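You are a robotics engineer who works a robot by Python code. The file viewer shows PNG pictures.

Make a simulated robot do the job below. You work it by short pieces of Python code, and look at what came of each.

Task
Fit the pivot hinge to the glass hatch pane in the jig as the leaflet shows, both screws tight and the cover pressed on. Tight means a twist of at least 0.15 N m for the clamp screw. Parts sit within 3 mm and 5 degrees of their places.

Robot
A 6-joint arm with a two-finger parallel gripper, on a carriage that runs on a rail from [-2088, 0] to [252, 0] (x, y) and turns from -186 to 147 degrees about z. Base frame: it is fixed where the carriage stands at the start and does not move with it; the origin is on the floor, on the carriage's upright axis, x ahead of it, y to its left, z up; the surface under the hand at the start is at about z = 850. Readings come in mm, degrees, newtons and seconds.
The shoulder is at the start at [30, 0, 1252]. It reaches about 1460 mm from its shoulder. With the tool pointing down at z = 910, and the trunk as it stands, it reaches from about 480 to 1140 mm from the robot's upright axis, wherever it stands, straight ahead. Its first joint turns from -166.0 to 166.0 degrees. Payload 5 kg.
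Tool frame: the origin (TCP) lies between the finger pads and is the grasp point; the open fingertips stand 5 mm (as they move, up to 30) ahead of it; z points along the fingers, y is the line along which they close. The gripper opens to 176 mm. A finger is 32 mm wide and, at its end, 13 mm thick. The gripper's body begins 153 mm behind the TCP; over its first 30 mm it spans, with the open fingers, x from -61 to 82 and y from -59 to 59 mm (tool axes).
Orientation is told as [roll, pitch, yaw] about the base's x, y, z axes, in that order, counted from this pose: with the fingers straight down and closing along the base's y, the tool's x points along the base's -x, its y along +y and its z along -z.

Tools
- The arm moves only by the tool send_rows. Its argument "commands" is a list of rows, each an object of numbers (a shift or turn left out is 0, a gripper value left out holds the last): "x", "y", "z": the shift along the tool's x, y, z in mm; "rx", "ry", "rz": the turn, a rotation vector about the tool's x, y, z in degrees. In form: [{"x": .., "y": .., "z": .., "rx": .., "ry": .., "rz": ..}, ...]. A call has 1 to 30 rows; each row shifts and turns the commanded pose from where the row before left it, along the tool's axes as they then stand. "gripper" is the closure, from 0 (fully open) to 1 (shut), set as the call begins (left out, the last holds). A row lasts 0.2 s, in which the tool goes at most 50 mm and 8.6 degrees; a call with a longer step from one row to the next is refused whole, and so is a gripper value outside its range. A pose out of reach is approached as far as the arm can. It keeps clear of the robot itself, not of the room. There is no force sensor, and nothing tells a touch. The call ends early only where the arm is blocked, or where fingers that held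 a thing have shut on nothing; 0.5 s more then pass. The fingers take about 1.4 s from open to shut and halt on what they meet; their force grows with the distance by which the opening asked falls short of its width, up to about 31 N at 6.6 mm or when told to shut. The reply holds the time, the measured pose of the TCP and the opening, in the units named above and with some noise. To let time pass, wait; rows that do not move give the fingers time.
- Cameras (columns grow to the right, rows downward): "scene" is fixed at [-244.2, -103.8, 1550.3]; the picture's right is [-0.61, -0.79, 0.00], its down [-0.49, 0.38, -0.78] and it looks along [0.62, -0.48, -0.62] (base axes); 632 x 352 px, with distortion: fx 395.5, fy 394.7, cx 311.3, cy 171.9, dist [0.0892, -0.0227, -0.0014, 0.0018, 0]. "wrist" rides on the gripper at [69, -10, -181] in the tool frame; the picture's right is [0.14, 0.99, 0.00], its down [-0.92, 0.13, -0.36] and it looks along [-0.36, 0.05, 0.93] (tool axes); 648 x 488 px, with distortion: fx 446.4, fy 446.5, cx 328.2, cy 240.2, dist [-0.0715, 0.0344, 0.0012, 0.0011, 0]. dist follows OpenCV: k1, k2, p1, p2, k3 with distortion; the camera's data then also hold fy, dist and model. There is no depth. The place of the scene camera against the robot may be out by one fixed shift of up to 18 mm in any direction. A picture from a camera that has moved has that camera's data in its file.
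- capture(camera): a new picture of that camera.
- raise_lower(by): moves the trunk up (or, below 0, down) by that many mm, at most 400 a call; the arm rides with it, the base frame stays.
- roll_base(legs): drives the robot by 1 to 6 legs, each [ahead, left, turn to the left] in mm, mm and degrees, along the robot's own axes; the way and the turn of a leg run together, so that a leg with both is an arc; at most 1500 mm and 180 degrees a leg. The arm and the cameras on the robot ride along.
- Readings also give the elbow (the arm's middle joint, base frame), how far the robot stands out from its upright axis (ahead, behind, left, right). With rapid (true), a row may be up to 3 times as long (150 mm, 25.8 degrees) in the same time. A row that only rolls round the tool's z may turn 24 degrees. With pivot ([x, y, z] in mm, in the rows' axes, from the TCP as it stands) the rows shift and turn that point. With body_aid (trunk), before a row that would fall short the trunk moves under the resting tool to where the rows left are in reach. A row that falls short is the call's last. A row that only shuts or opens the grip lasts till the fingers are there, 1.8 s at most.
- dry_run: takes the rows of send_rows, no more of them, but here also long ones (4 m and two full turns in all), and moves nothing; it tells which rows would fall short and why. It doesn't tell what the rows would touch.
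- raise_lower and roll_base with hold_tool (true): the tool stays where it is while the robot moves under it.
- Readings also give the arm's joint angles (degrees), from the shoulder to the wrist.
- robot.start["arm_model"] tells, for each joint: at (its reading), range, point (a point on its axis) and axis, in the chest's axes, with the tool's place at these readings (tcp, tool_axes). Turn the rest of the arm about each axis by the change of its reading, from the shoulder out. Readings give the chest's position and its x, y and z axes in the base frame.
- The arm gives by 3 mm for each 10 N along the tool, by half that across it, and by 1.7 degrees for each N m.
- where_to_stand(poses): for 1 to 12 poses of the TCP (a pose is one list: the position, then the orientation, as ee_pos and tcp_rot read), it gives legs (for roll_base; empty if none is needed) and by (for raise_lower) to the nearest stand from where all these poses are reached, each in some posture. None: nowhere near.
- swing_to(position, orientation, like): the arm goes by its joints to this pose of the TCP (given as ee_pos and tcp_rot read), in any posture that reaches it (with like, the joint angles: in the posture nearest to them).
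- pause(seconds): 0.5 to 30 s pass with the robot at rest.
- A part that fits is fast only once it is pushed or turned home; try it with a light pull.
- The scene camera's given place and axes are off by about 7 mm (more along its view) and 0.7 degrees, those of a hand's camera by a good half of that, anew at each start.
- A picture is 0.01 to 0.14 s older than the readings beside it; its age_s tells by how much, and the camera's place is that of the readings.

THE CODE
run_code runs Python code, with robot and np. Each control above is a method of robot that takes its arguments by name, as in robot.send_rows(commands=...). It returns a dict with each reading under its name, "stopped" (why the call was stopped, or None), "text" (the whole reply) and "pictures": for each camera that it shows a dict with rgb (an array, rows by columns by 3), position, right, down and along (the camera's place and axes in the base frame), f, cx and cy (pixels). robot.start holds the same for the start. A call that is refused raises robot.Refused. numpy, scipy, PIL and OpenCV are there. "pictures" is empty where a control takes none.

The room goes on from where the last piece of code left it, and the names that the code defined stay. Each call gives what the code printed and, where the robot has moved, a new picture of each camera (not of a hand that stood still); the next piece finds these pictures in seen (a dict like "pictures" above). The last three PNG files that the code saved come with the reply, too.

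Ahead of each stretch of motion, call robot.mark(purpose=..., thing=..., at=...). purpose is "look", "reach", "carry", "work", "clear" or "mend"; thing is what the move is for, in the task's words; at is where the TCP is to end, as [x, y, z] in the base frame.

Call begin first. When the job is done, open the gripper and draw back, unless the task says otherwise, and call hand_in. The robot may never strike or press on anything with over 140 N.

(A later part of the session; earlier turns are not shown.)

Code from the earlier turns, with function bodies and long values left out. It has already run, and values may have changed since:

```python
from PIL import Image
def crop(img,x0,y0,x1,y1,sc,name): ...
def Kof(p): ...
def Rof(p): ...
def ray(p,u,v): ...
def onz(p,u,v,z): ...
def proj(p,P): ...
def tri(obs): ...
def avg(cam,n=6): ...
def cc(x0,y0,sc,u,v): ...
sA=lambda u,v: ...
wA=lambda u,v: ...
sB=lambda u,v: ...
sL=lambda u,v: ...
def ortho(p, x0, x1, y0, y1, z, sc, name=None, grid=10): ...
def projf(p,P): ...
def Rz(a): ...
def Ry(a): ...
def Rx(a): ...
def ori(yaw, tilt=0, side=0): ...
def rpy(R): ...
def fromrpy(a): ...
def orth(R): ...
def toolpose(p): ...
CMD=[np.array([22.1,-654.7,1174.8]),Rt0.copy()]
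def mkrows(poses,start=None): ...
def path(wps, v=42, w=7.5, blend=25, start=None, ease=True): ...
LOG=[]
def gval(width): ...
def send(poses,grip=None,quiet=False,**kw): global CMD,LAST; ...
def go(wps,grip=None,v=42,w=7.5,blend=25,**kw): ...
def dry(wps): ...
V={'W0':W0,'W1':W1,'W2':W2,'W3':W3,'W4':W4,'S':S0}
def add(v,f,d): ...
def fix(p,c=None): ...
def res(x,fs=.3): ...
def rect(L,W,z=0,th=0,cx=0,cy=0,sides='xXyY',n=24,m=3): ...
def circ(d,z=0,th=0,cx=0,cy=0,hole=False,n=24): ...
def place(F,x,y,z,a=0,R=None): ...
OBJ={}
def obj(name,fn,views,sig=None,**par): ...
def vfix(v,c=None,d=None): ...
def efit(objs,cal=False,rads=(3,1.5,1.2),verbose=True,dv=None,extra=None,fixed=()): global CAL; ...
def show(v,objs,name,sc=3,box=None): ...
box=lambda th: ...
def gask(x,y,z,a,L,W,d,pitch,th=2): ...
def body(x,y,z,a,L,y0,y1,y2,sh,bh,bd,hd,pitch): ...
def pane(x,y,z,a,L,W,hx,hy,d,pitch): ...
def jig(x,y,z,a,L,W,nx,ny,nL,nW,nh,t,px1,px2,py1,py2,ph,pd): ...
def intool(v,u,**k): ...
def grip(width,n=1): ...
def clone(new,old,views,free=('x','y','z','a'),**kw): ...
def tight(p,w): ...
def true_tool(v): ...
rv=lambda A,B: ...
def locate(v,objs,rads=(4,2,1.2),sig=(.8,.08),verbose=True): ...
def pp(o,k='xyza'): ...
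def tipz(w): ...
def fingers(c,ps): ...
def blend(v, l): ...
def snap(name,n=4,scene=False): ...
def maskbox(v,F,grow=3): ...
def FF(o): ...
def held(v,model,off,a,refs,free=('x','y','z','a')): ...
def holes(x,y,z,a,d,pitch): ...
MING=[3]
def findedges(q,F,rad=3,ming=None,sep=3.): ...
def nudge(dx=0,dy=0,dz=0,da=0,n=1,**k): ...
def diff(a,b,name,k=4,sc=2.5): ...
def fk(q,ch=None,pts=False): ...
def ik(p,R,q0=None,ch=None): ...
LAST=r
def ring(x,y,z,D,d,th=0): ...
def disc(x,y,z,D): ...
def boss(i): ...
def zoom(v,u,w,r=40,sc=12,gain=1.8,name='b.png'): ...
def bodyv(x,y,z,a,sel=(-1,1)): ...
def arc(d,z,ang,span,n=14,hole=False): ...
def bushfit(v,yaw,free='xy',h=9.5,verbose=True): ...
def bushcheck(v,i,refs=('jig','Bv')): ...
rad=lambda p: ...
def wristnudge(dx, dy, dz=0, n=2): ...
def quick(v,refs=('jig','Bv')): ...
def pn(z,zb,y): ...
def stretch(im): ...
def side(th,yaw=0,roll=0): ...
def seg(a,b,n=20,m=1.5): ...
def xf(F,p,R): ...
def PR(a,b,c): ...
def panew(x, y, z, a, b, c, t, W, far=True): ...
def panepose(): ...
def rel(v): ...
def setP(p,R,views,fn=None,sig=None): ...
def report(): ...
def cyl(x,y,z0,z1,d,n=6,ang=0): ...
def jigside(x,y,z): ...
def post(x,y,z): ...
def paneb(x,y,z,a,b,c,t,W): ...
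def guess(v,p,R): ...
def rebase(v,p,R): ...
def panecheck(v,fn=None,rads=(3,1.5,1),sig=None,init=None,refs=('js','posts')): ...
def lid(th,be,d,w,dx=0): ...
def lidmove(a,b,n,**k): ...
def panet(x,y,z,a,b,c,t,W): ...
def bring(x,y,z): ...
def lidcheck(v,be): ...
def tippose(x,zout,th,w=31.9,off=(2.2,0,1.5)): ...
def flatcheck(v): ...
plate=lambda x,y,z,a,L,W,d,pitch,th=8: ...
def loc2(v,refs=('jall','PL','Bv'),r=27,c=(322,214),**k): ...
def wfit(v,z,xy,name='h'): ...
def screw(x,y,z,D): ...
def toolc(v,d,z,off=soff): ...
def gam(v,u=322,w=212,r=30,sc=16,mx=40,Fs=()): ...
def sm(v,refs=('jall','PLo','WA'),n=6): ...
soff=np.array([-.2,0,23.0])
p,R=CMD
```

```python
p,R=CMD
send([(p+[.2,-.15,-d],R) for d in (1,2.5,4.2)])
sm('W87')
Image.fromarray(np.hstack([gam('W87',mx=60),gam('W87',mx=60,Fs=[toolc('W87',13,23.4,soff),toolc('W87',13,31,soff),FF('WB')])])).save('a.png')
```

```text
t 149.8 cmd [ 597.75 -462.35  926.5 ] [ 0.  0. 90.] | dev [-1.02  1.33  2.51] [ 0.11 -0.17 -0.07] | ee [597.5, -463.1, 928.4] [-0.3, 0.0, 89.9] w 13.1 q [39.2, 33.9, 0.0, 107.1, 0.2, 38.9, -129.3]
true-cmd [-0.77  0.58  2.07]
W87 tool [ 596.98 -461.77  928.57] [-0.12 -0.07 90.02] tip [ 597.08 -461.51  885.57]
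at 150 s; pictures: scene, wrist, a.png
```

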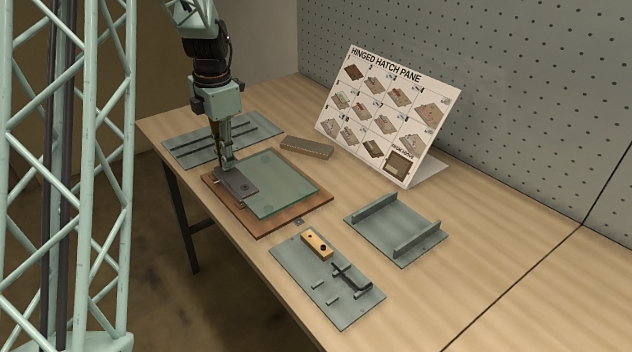

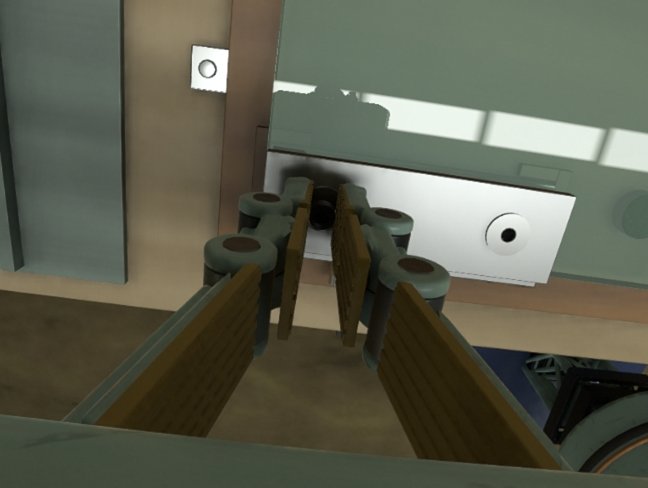

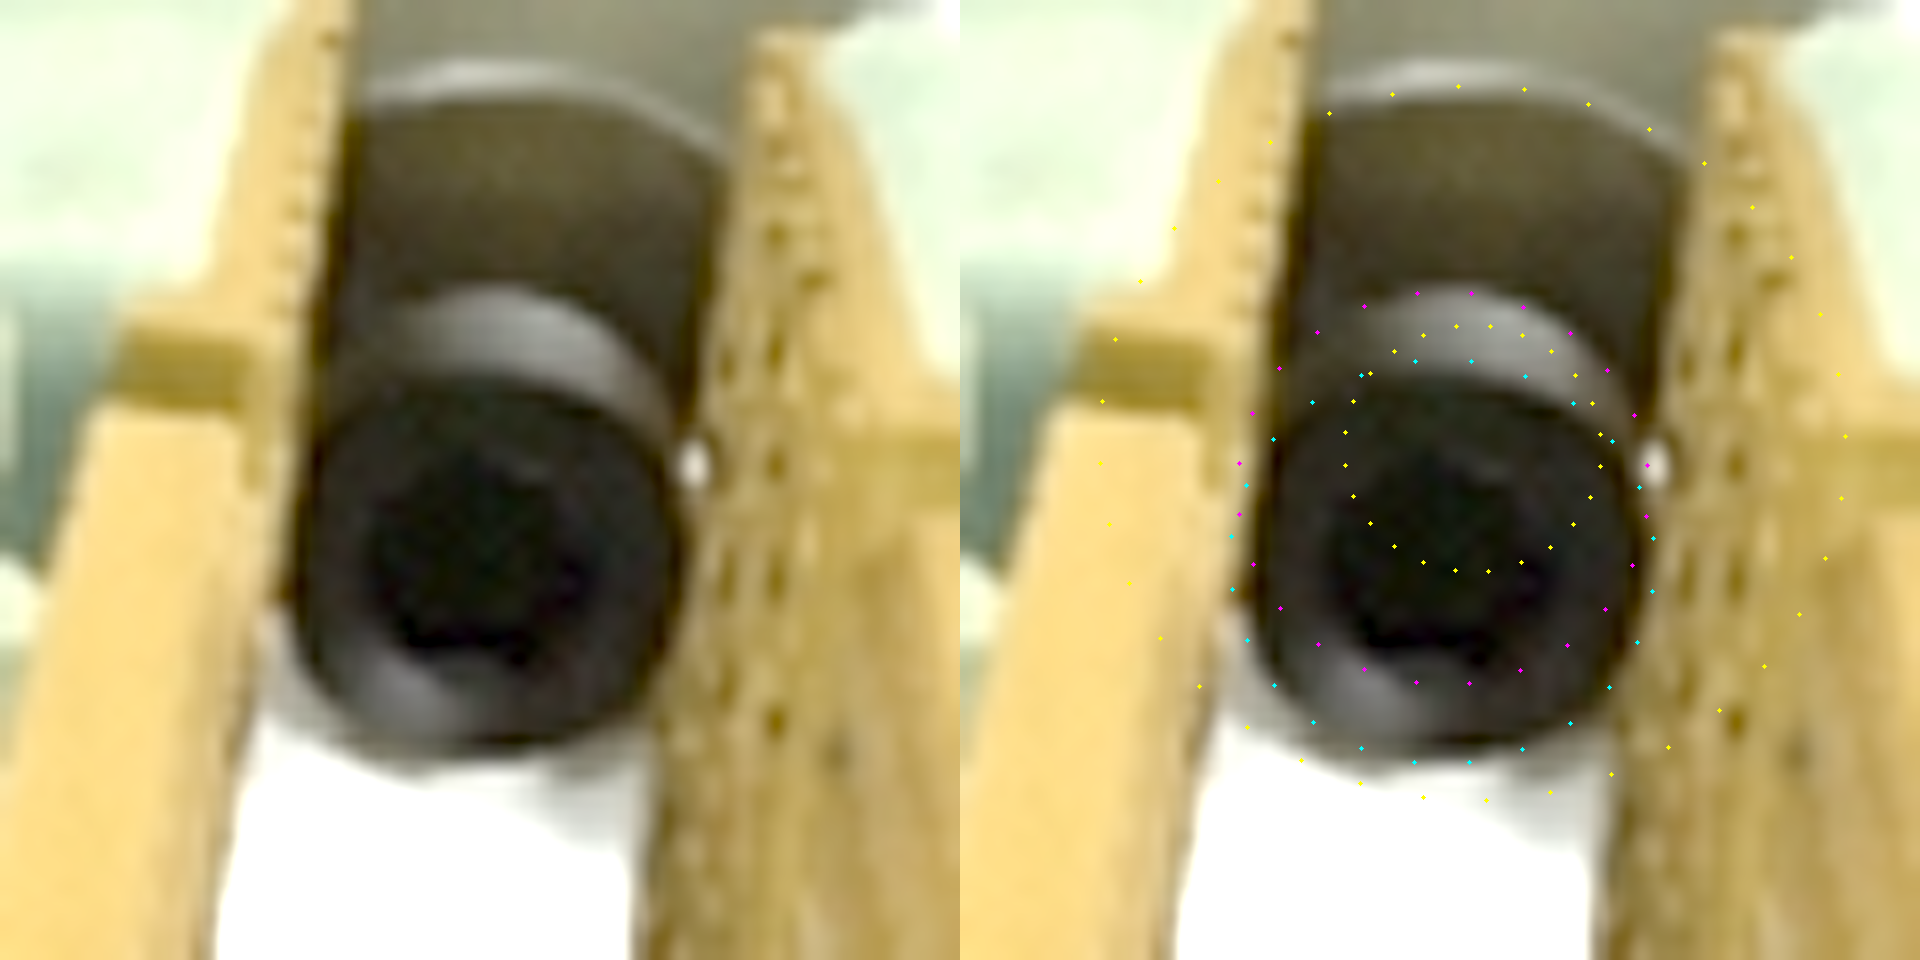

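```python
C0=np.array([-1.0,-.15,0]);ECC=np.array([-.9,.3,0])
def axpose(b,yaw,z,ecc=None):
    R=ori(yaw);p=np.array([b[0],b[1],z])-C0-R@(ECC if ecc is None else ecc);return (p,R)
def turn(b,y0,y1,z0,z1,step=22,ecc=None,**k):
    n=1
    while True:
        wt=np.array([min(1,(i+1)/2,(n-i)/2) for i in range(n)])
        if abs(y1-y0)*wt.max()/wt.sum()<=step: break
        n+=1
    s=np.cumsum(wt)/wt.sum();return [axpose(b,y0+(y1-y0)*f,z0+(z1-z0)*f,ecc) for f in s]
ps=turn(boss(1),90,-208,926.4,925.2)
print(ps[0][0],CMD[0],len(ps));print(robot.dry_run(commands=mkrows(ps))['text'])
robot.mark(purpose='work',thing='first screw',at=[596.5,-461.5,926])
try:
    send(ps)
    sm('W88')
    show('W88',['jall','PLo','WA','WB'],'b.png',2,(0,0,648,488))
    Image.fromarray(np.hstack([gam('W88',mx=80),gam('W88',mx=80,Fs=[toolc('W88',13,23.4,soff),toolc('W88',13,31,soff),FF('WB')])])).save('a.png')
except robot.Refused as e: print('refused',e)
```

```text
[ 597.63 -462.28  926.36] [ 597.75 -462.35  926.5 ] 15
every row is in reach
t 153.7 cmd [ 598.44 -461.5   925.2 ] [  0.   0. 152.] | dev [-2.08 -0.84  3.57] [-0.12  0.1  -0.38] | ee [597.5, -462.1, 927.3] [0.1, 0.0, 151.5] w 13.1 q [39.1, 34.0, 0.0, 107.1, -0.1, 38.9, 169.3]
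true-cmd [-2.1   0.2   2.26]
W88 tool [ 596.34 -461.3   927.46] [  0.18   0.15 151.65] tip [ 596.19 -461.38  884.46]
at 154 s; pictures: scene, wrist, b.png, a.png
```

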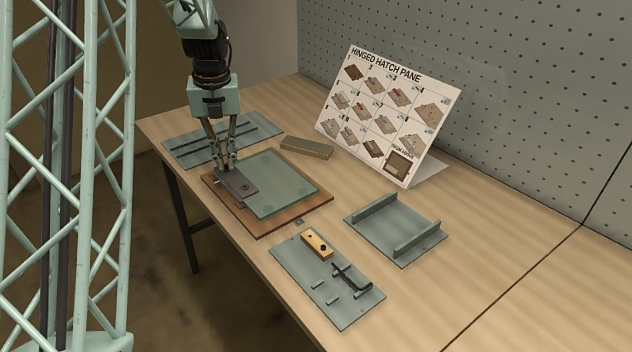

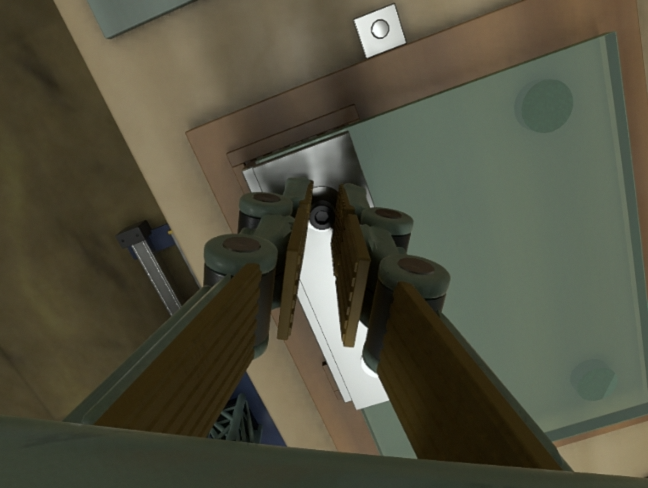

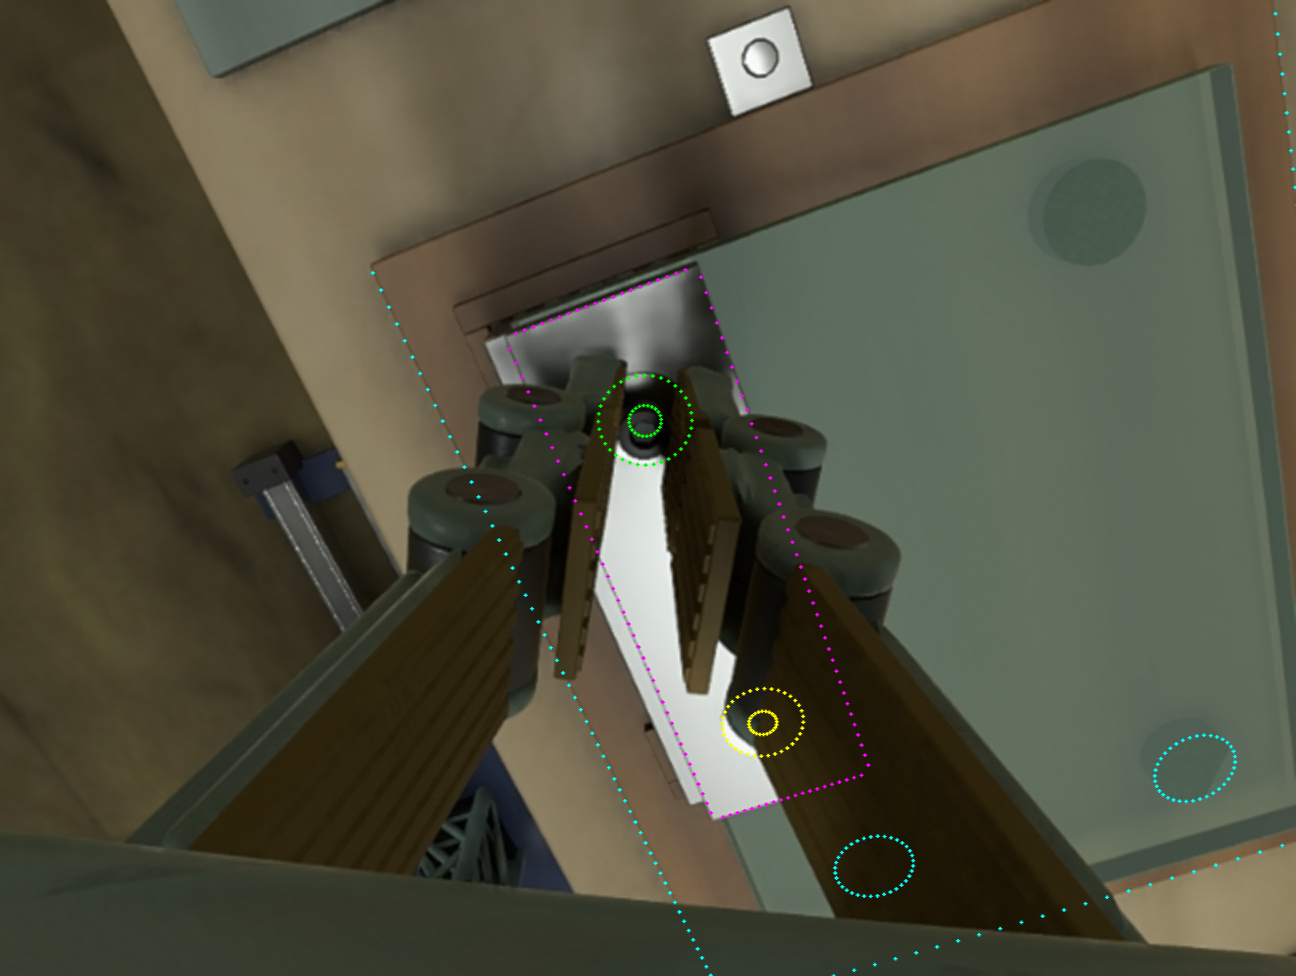

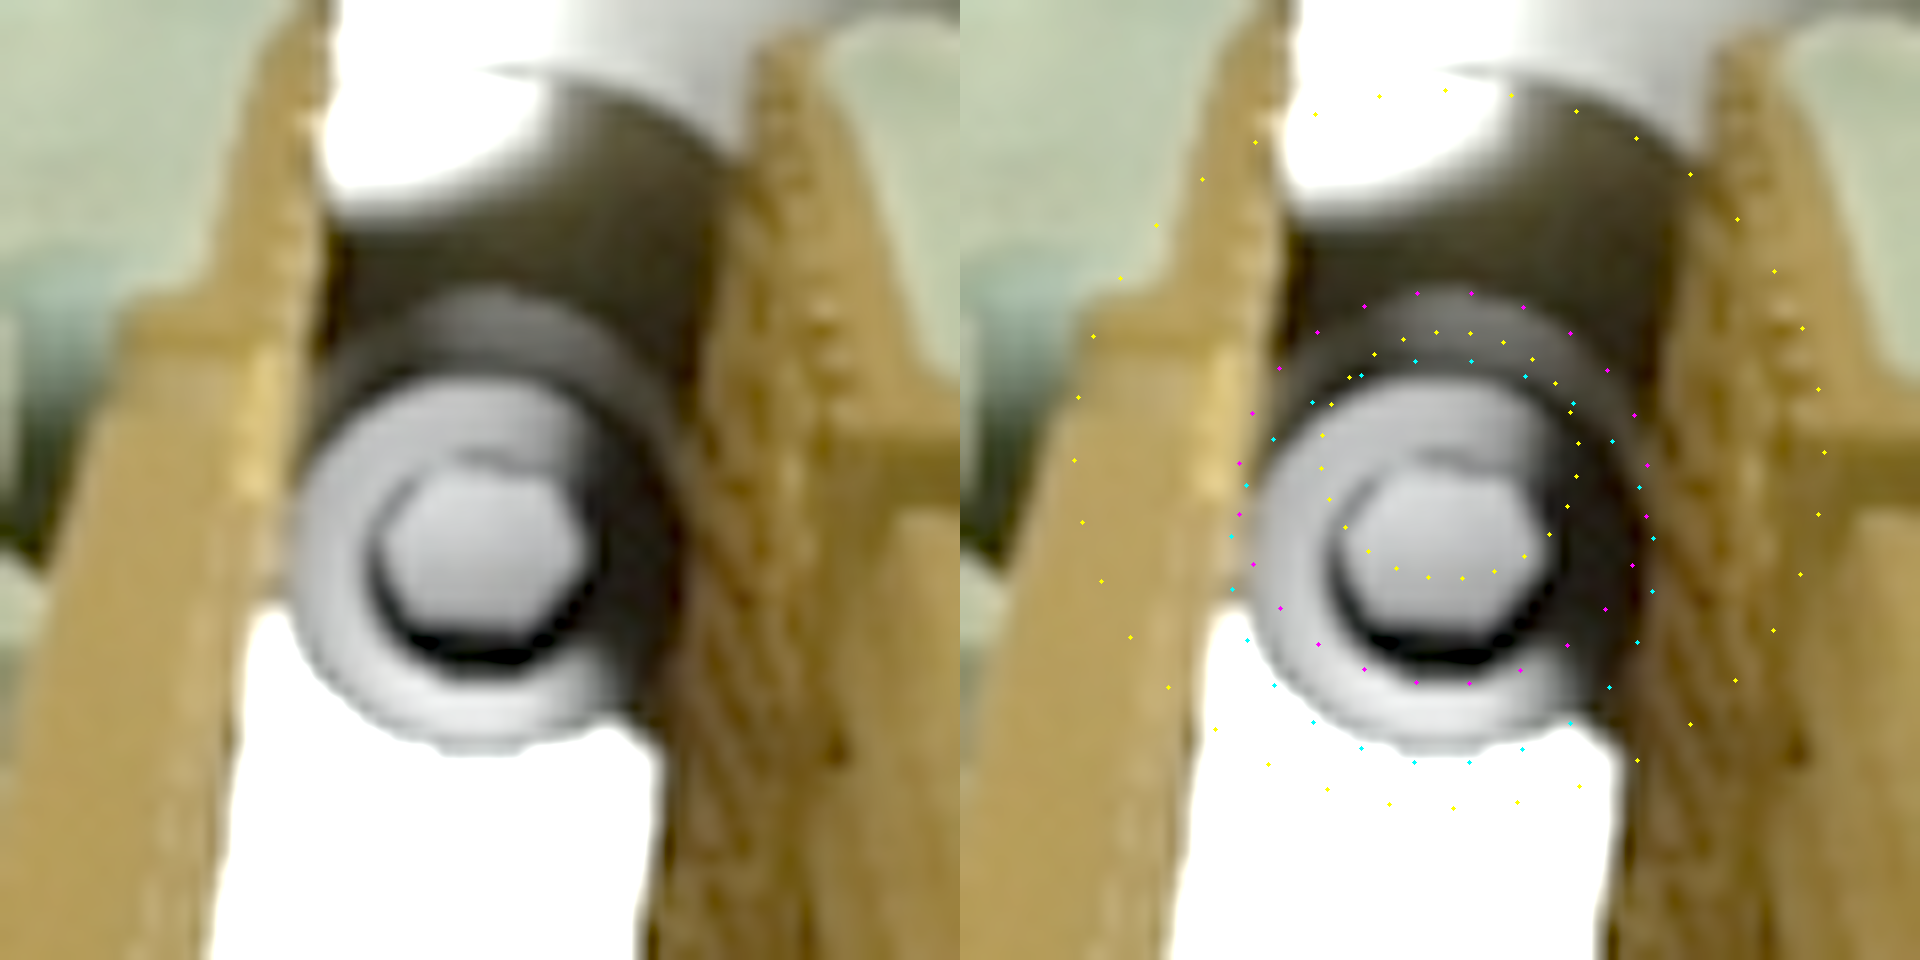

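```python
nudge(0,0,3.2,n=1)
sm('W89')
Image.fromarray(np.hstack([gam('W88',mx=80),gam('W89',mx=80)])).save('a.png')
```

```text
t 154.2 cmd [ 598.44 -461.5   928.4 ] [  0.   0. 152.] | dev [-2.16 -0.81  0.64] [-0.09  0.06 -0.15] | ee [597.5, -462.1, 927.5] [0.0, 0.1, 151.8] w 13.1 q [39.2, 33.9, 0.0, 107.1, 0.0, 38.9, 169.0]
true-cmd [-2.1   0.32 -0.65]
W89 tool [ 596.33 -461.18  927.75] [  0.19   0.15 151.83] tip [ 596.18 -461.26  884.75]
at 154 s; pictures: scene, wrist, a.png
```

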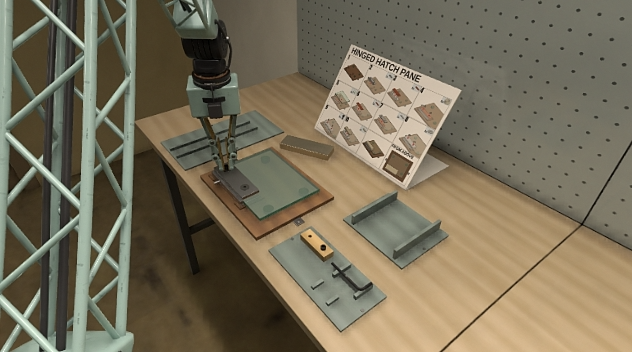

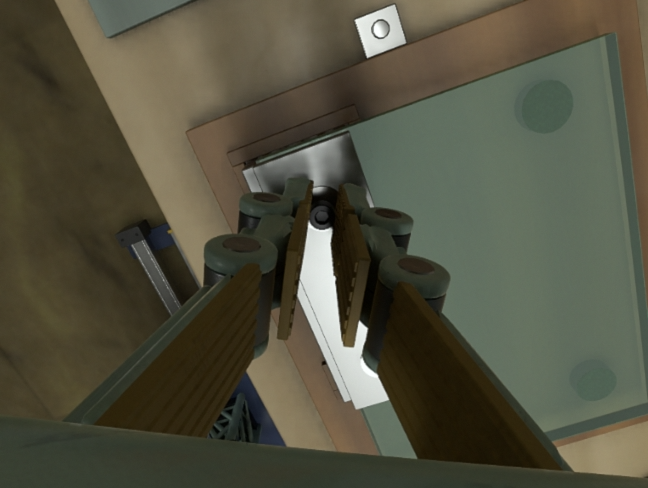

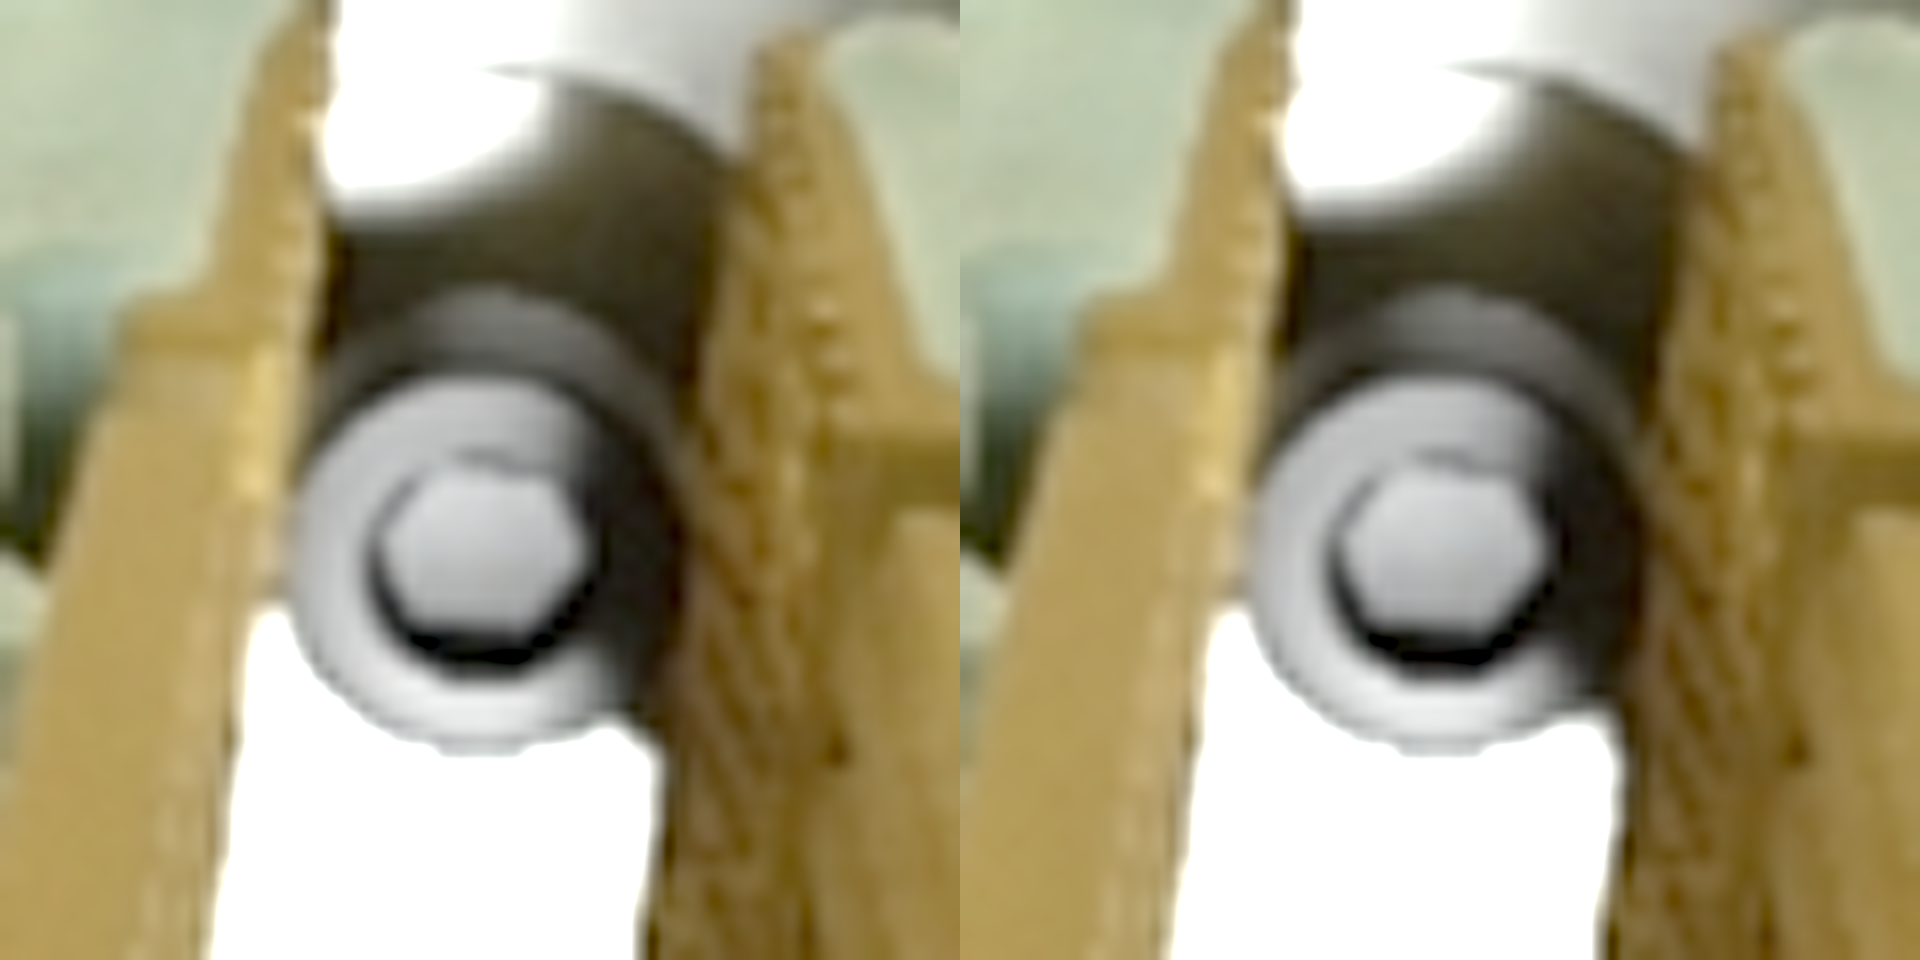

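```python
def stroke(b,z,ya,yb,yfrom,press=.5,op=19):
    # open, wind back, shut, turn clockwise from ya to yb; z = commanded height at the regrip
    send([(CMD[0].copy(),CMD[1].copy())],grip=gval(op),quiet=True)
    send(turn(b,yfrom,ya,CMD[0][2],z,23.5),quiet=True)
    r=grip(4);assert 11.5<r['grip_width']<14.5
    z1=z-1.25*(ya-yb)/360
    send(turn(b,ya,yb,z-press*.5,z1-press));return z1
z=stroke(boss(1),926.8,128,-208,-208)
sm('W90')
Image.fromarray(np.hstack([gam('W89',mx=80),gam('W90',mx=80)])).save('a.png');print(z)
```

```text
t 160.6 cmd [ 598.29 -461.86  926.8 ] [  0.   0. 128.] | dev [-1.63  1.25  0.47] [-0.08  0.15 -0.16] | ee [597.2, -462.5, 927.3] [0.1, 0.0, 127.8] w 11.7 q [39.1, 34.0, 0.0, 107.0, -0.1, 39.0, -166.9]
t 165.1 cmd [ 598.44 -461.5   925.13] [  0.   0. 152.] | dev [-1.44 -1.19  1.42] [-0.15 -0.08 -0.08] | ee [597.1, -462.8, 926.8] [0.0, 0.1, 152.0] w 11.7 q [39.2, 34.0, 0.0, 107.1, 0.0, 38.8, 168.8]
true-cmd [-1.88 -0.43  2.13]
W90 tool [ 596.56 -461.92  927.26] [  0.09   0.16 151.94] tip [ 596.45 -461.94  884.26]
925.6333333333333
at 165 s; pictures: scene, wrist, a.png
```

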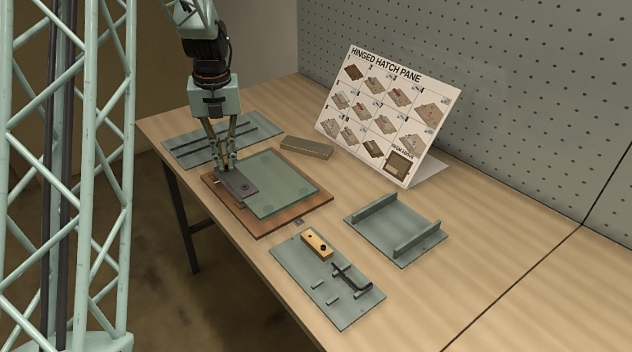

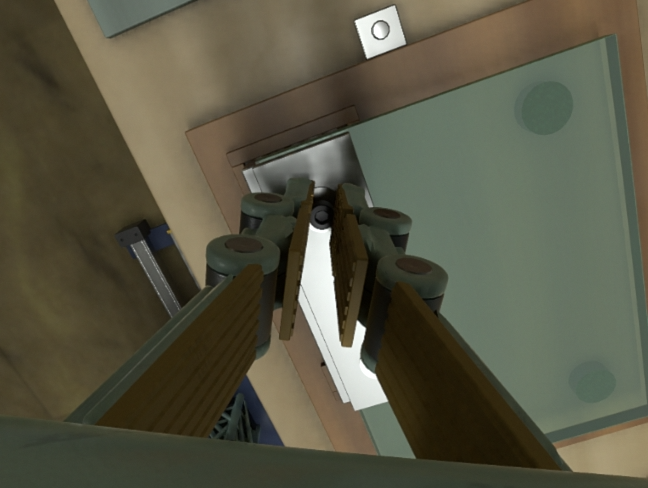

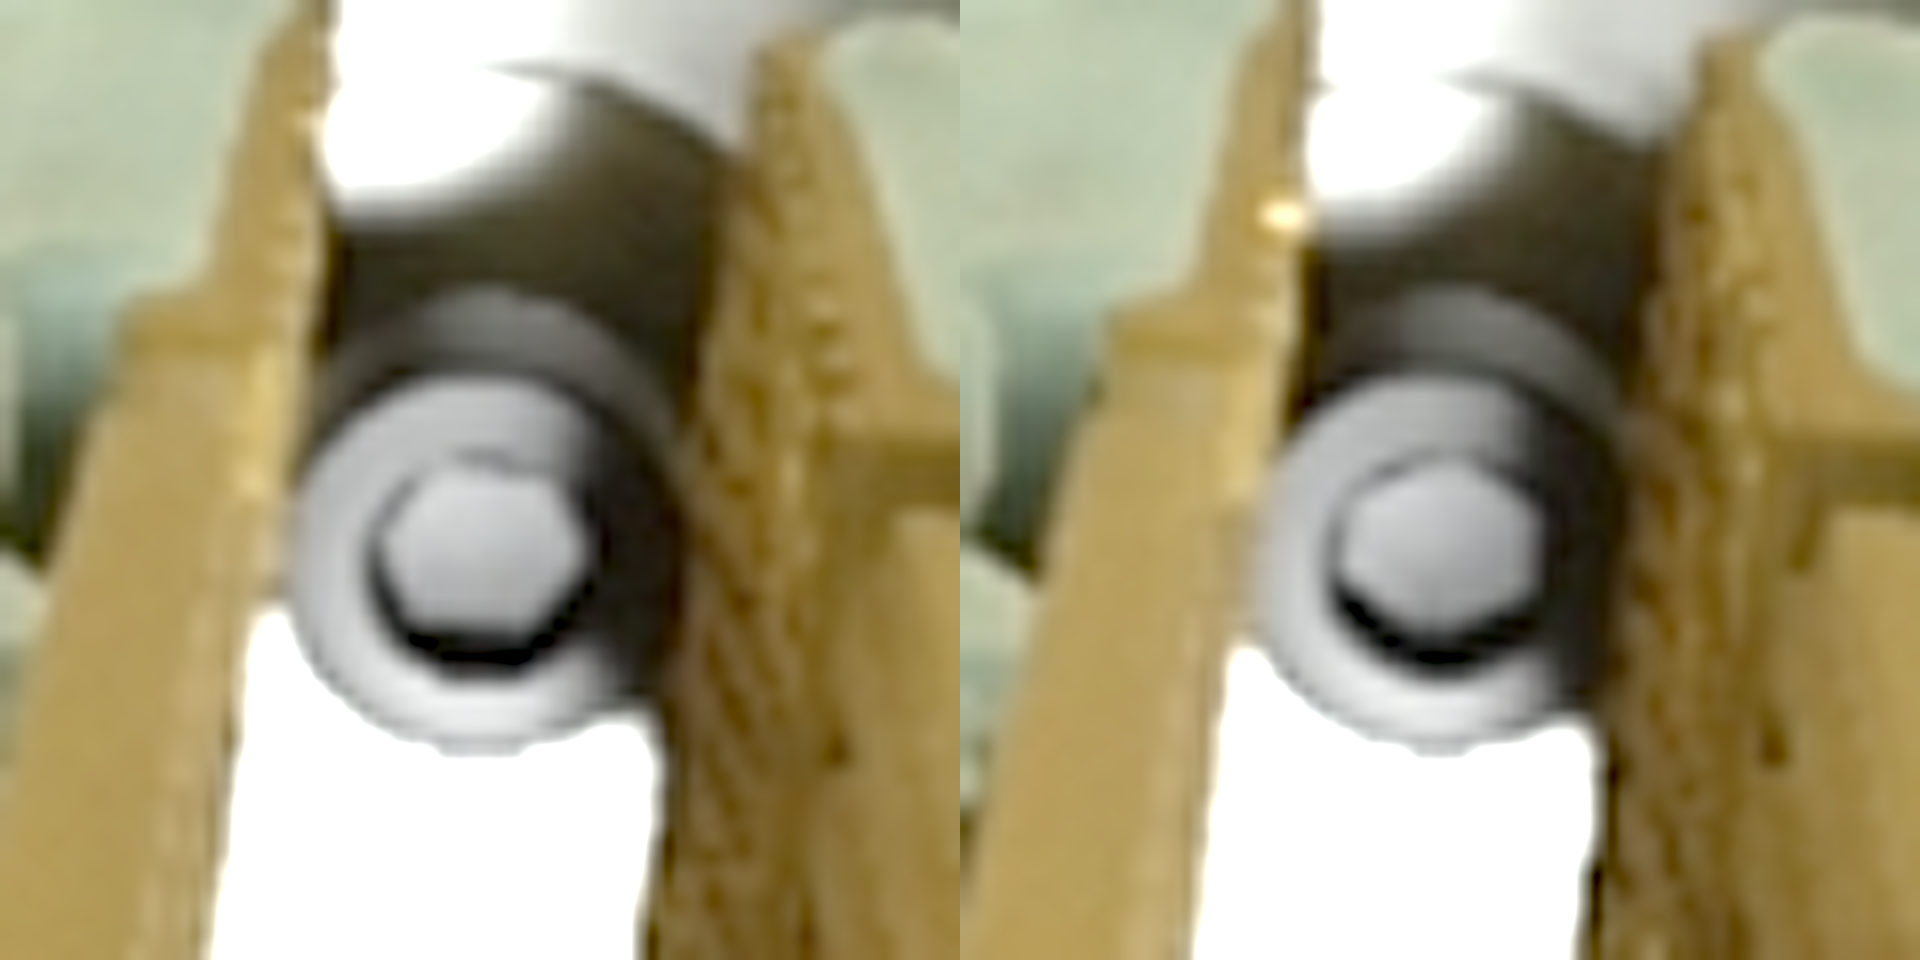

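```python
def hexm(x,y,z,a,af):
    F=[]
    for i in range(6):
        n=Rz(60*i)@[1,0,0];t=Rz(60*i)@[0,1,0]
        for s in np.linspace(-1.1,1.1,5): F.append(np.r_[n*af/2+t*s,-n,0])
    return place(np.array(F),x,y,z,a)
def headz(v,b,z0):
    m=V[v]['mask'];V[v]['mask']=m*0;MING[0]=1.5
    obj('t',lambda x,y,z,D,d:place([circ(D,0,0,n=36),circ(d,0,0,hole=True,n=30)],x,y,z),[v],sig=dict(z=0,D=.2,d=.2),x=b[0],y=b[1],z=z0,D=12,d=7.3);efit(['t'],rads=(2,1.2,1),verbose=False)
    V[v]['mask']=m;MING[0]=3
    c=vfix(v)['position'];d=pp('t','xyz')-c;s=(np.array(b[:2])-c[:2])@d[:2]/(d[:2]@d[:2]);P=c+d*s
    print(v,'head top',P,{k:round(float(OBJ['t']['par'][k]),2) for k in 'Dd'});return P[2]
for v in ['W88','W89','W90']: headz(v,boss(1),904)
```

```text
W88 head top [ 596.54 -461.38  906.63] {'D': 12.28, 'd': 7.04}
W89 head top [ 596.58 -461.28  906.98] {'D': 12.3, 'd': 7.1}
W90 head top [ 596.39 -461.78  904.96] {'D': 12.16, 'd': 7.0}
at 165 s; pictures: none, as the robot has not moved
```

```python
def stroke(b,z,ya,yb,yfrom,press=.4,op=19,name=None):
    send([(CMD[0].copy(),CMD[1].copy())],grip=gval(op),quiet=True)
    if name: sm(name+'o')
    send(turn(b,yfrom,ya,CMD[0][2],z,23.5),quiet=True)
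    r=grip(4);assert 10.5<r['grip_width']<14.5
    if name: sm(name+'g')
    z1=z-1.25*(ya-yb)/360
    send(turn(b,ya,yb,z-press*.5,z1-press));return z1
z=stroke(boss(1),925.4,92,-208,-208,name='W91')
sm('W91');headz('W91',boss(1),903)
Image.fromarray(np.hstack([gam('W91o',mx=80),gam('W91',mx=80)])).save('a.png');print(z)
```

```text
true-cmd [-2.03 -0.26  2.08]
W91o tool [ 596.4  -461.76  927.21] [  0.13   0.3  152.03] tip [ 596.38 -461.85  884.21]
t 170.5 cmd [ 597.83 -462.23  925.4 ] [ 0.  0. 92.] | dev [ 0.23 -0.46  2.01] [-0.01  0.11 -0.09] | ee [598.8, -463.8, 927.5] [0.0, 0.0, 91.9] w 11.6 q [39.2, 34.1, 0.0, 106.9, -0.1, 39.1, -131.0]
true-cmd [-0.65  0.23  2.17]
W91g tool [ 597.18 -462.    927.57] [ 0.09 -0.06 92.05] tip [ 597.11 -461.76  884.57]
t 174.7 cmd [ 598.44 -461.5   923.96] [  0.   0. 152.] | dev [-0.9  -0.74  2.85] [-0.08 -0.06 -0.38] | ee [597.5, -462.7, 926.7] [0.1, 0.3, 151.6] w 11.6 q [39.2, 34.0, 0.0, 107.1, -0.1, 38.7, 169.3]
true-cmd [-1.77 -0.79  2.93]
W91 tool [ 596.67 -462.29  926.89] [  0.07   0.22 151.64] tip [ 596.61 -462.32  883.89]
W91 head top [ 596.29 -462.03  903.98] {'D': 12.14, 'd': 7.0}
924.3583333333333
at 175 s; pictures: scene, wrist, a.png
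```

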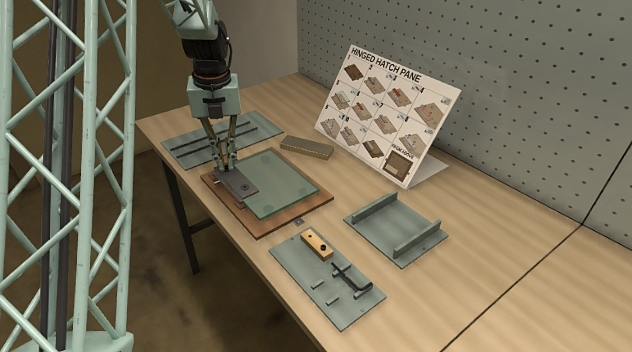

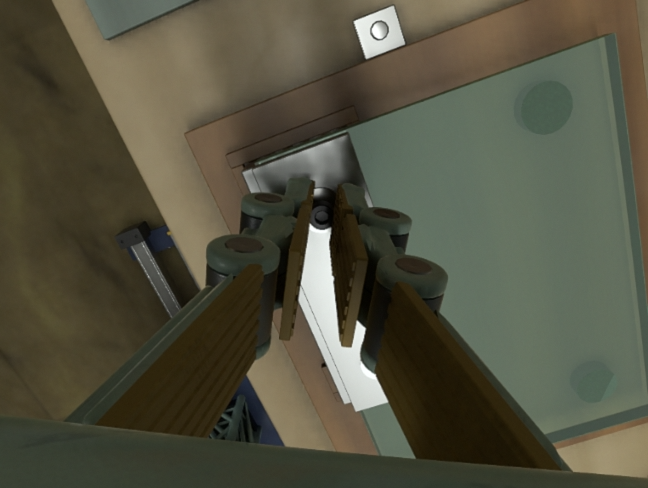

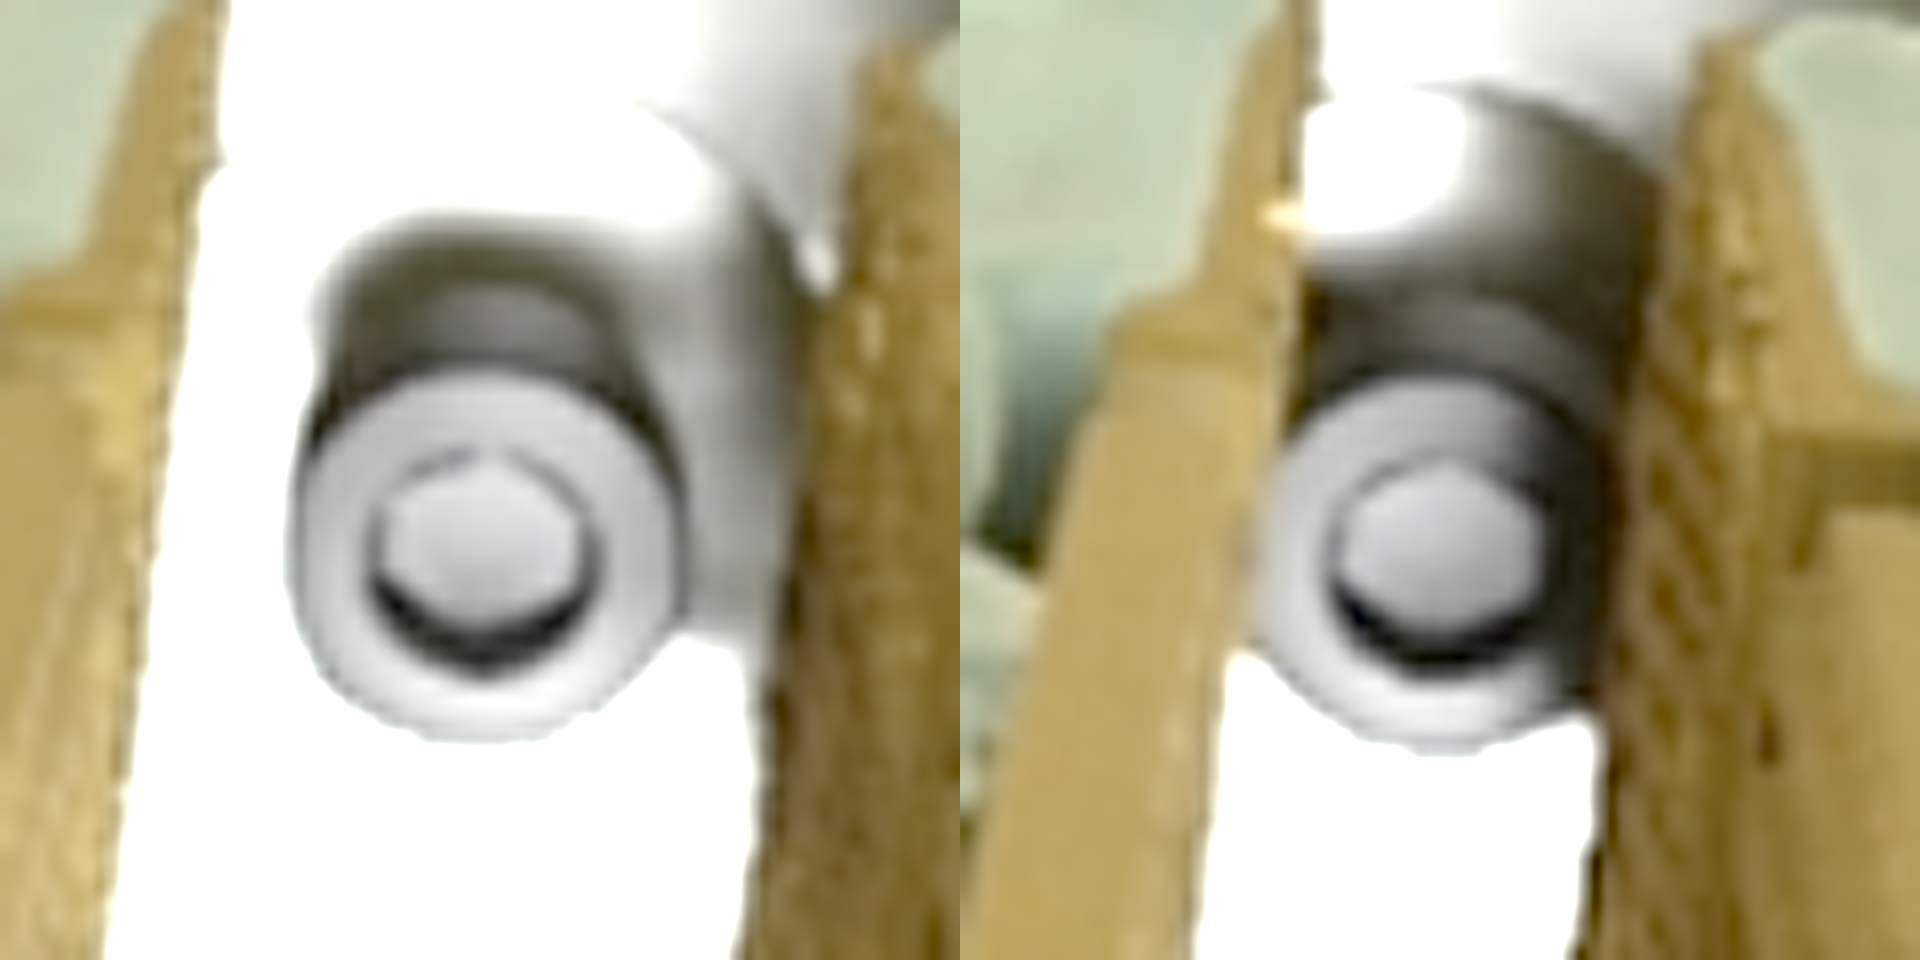

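```python
for v in ['W86','W87','W88','W89','W90','W91o','W91g','W91']:
    loc2(v,['jall'],sig=(1.5,.06),verbose=False);clone('t','PLo',[v],free=('x','y','a'));efit(['t'],verbose=False);p,R=true_tool(v);print(v,'plate',pp('t'),'tool',p,rpy(R))
for L in LOG[-12:]: print(L[0],np.array(L[4])-L[0],L[5],L[6])
print(LAST['text'])
Image.fromarray(np.hstack([gam('W87',mx=60),gam('W91g',mx=60)])).save('a.png');diff('W88','W91','b.png')
```

```text
true-cmd [-1.53  0.73  0.68]
W86 plate [ 546.73 -461.31  890.15   -0.26] tool [ 596.02 -461.47  931.38] [-0.18 -0.02 89.91]
true-cmd [-1.07  0.39  2.04]
W87 plate [ 546.6  -461.37  890.15   -0.39] tool [ 596.68 -461.96  928.54] [-0.2  -0.07 89.91]
true-cmd [-1.64 -0.16  2.42]
W88 plate [ 547.12 -461.64  890.15   -0.39] tool [ 596.8  -461.66  927.62] [  0.12   0.02 151.62]
true-cmd [-2.14 -0.12 -0.54]
W89 plate [ 546.65 -461.68  890.15   -0.41] tool [ 596.29 -461.62  927.86] [  0.07   0.05 151.79]
true-cmd [-1.79 -0.51  2.15]
W90 plate [ 546.81 -461.72  890.15   -0.49] tool [ 596.65 -462.01  927.28] [  0.07   0.13 151.94]
true-cmd [-1.95 -0.46  2.15]
W91o plate [ 546.79 -461.73  890.15   -0.43] tool [ 596.49 -461.96  927.28] [  0.08   0.25 152.01]
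true-cmd [-0.33 -0.15  2.27]
W91g plate [ 547.11 -461.52  890.15   -0.47] tool [ 597.5  -462.38  927.67] [ 0.08  0.   91.9 ]
true-cmd [-1.53 -0.86  2.96]
W91 plate [ 546.95 -461.86  890.15   -0.52] tool [ 596.91 -462.36  926.92] [  0.07   0.17 151.63]
[ 597.55 -462.2   930.7 ] [-1.25  0.2   1.6 ] [-0.3, 0.0, 89.9] 13.1
[ 597.75 -462.35  926.5 ] [-0.25 -0.75  1.9 ] [-0.3, 0.0, 89.9] 13.1
[ 598.44 -461.5   925.2 ] [-0.94 -0.6   2.1 ] [0.1, 0.0, 151.5] 13.1
[ 598.44 -461.5   928.4 ] [-0.94 -0.6  -0.9 ] [0.0, 0.1, 151.8] 13.1
[ 598.44 -461.5   928.4 ] [-0.54 -0.1  -0.3 ] [0.0, 0.1, 151.9] 19.4
[ 598.29 -461.86  926.8 ] [-0.99 -0.74  2.7 ] [0.0, 0.1, 128.3] 19.4
[ 598.29 -461.86  926.8 ] [-1.09 -0.64  0.5 ] [0.1, 0.0, 127.8] 11.7
[ 598.44 -461.5   925.13] [-1.34 -1.3   1.67] [0.0, 0.1, 152.0] 11.7
[ 598.44 -461.5   925.13] [-1.54 -1.2   1.67] [0.0, 0.2, 152.0] 18.8
[ 597.83 -462.23  925.4 ] [ 0.97 -1.67  1.9 ] [0.1, -0.1, 92.4] 18.8
[ 597.83 -462.23  925.4 ] [ 0.97 -1.57  2.1 ] [0.0, 0.0, 91.9] 11.6
[ 598.44 -461.5   923.96] [-0.94 -1.2   2.74] [0.1, 0.3, 151.6] 11.6
clock: 174.7
ee_pos: [597.5, -462.7, 926.7]
tcp_rot: [0.1, 0.3, 151.6]
grip_width: 11.6
joint angles: [39.2, 34.0, 0.0, 107.1, -0.1, 38.7, 169.3]
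elbow: [341.2, -253.3, 1597.0]
joints allow a turn about the tool's z of: [0.0, -340.0]
trunk travel left (down, up): [-49.0, 301.0]
robot x, y, heading: [-2.2, -2.2, -0.1]
stands out: [683.0, 2318.0, 309.0, 533.0]
chest position: [0.4, 0.8, 1084.3]
chest axes: [[1.0, 0.0001, 0.0001], [-0.0001, 1.0, -0.0002], [-0.0001, 0.0002, 1.0]]
at 175 s; pictures: a.png, b.png
```

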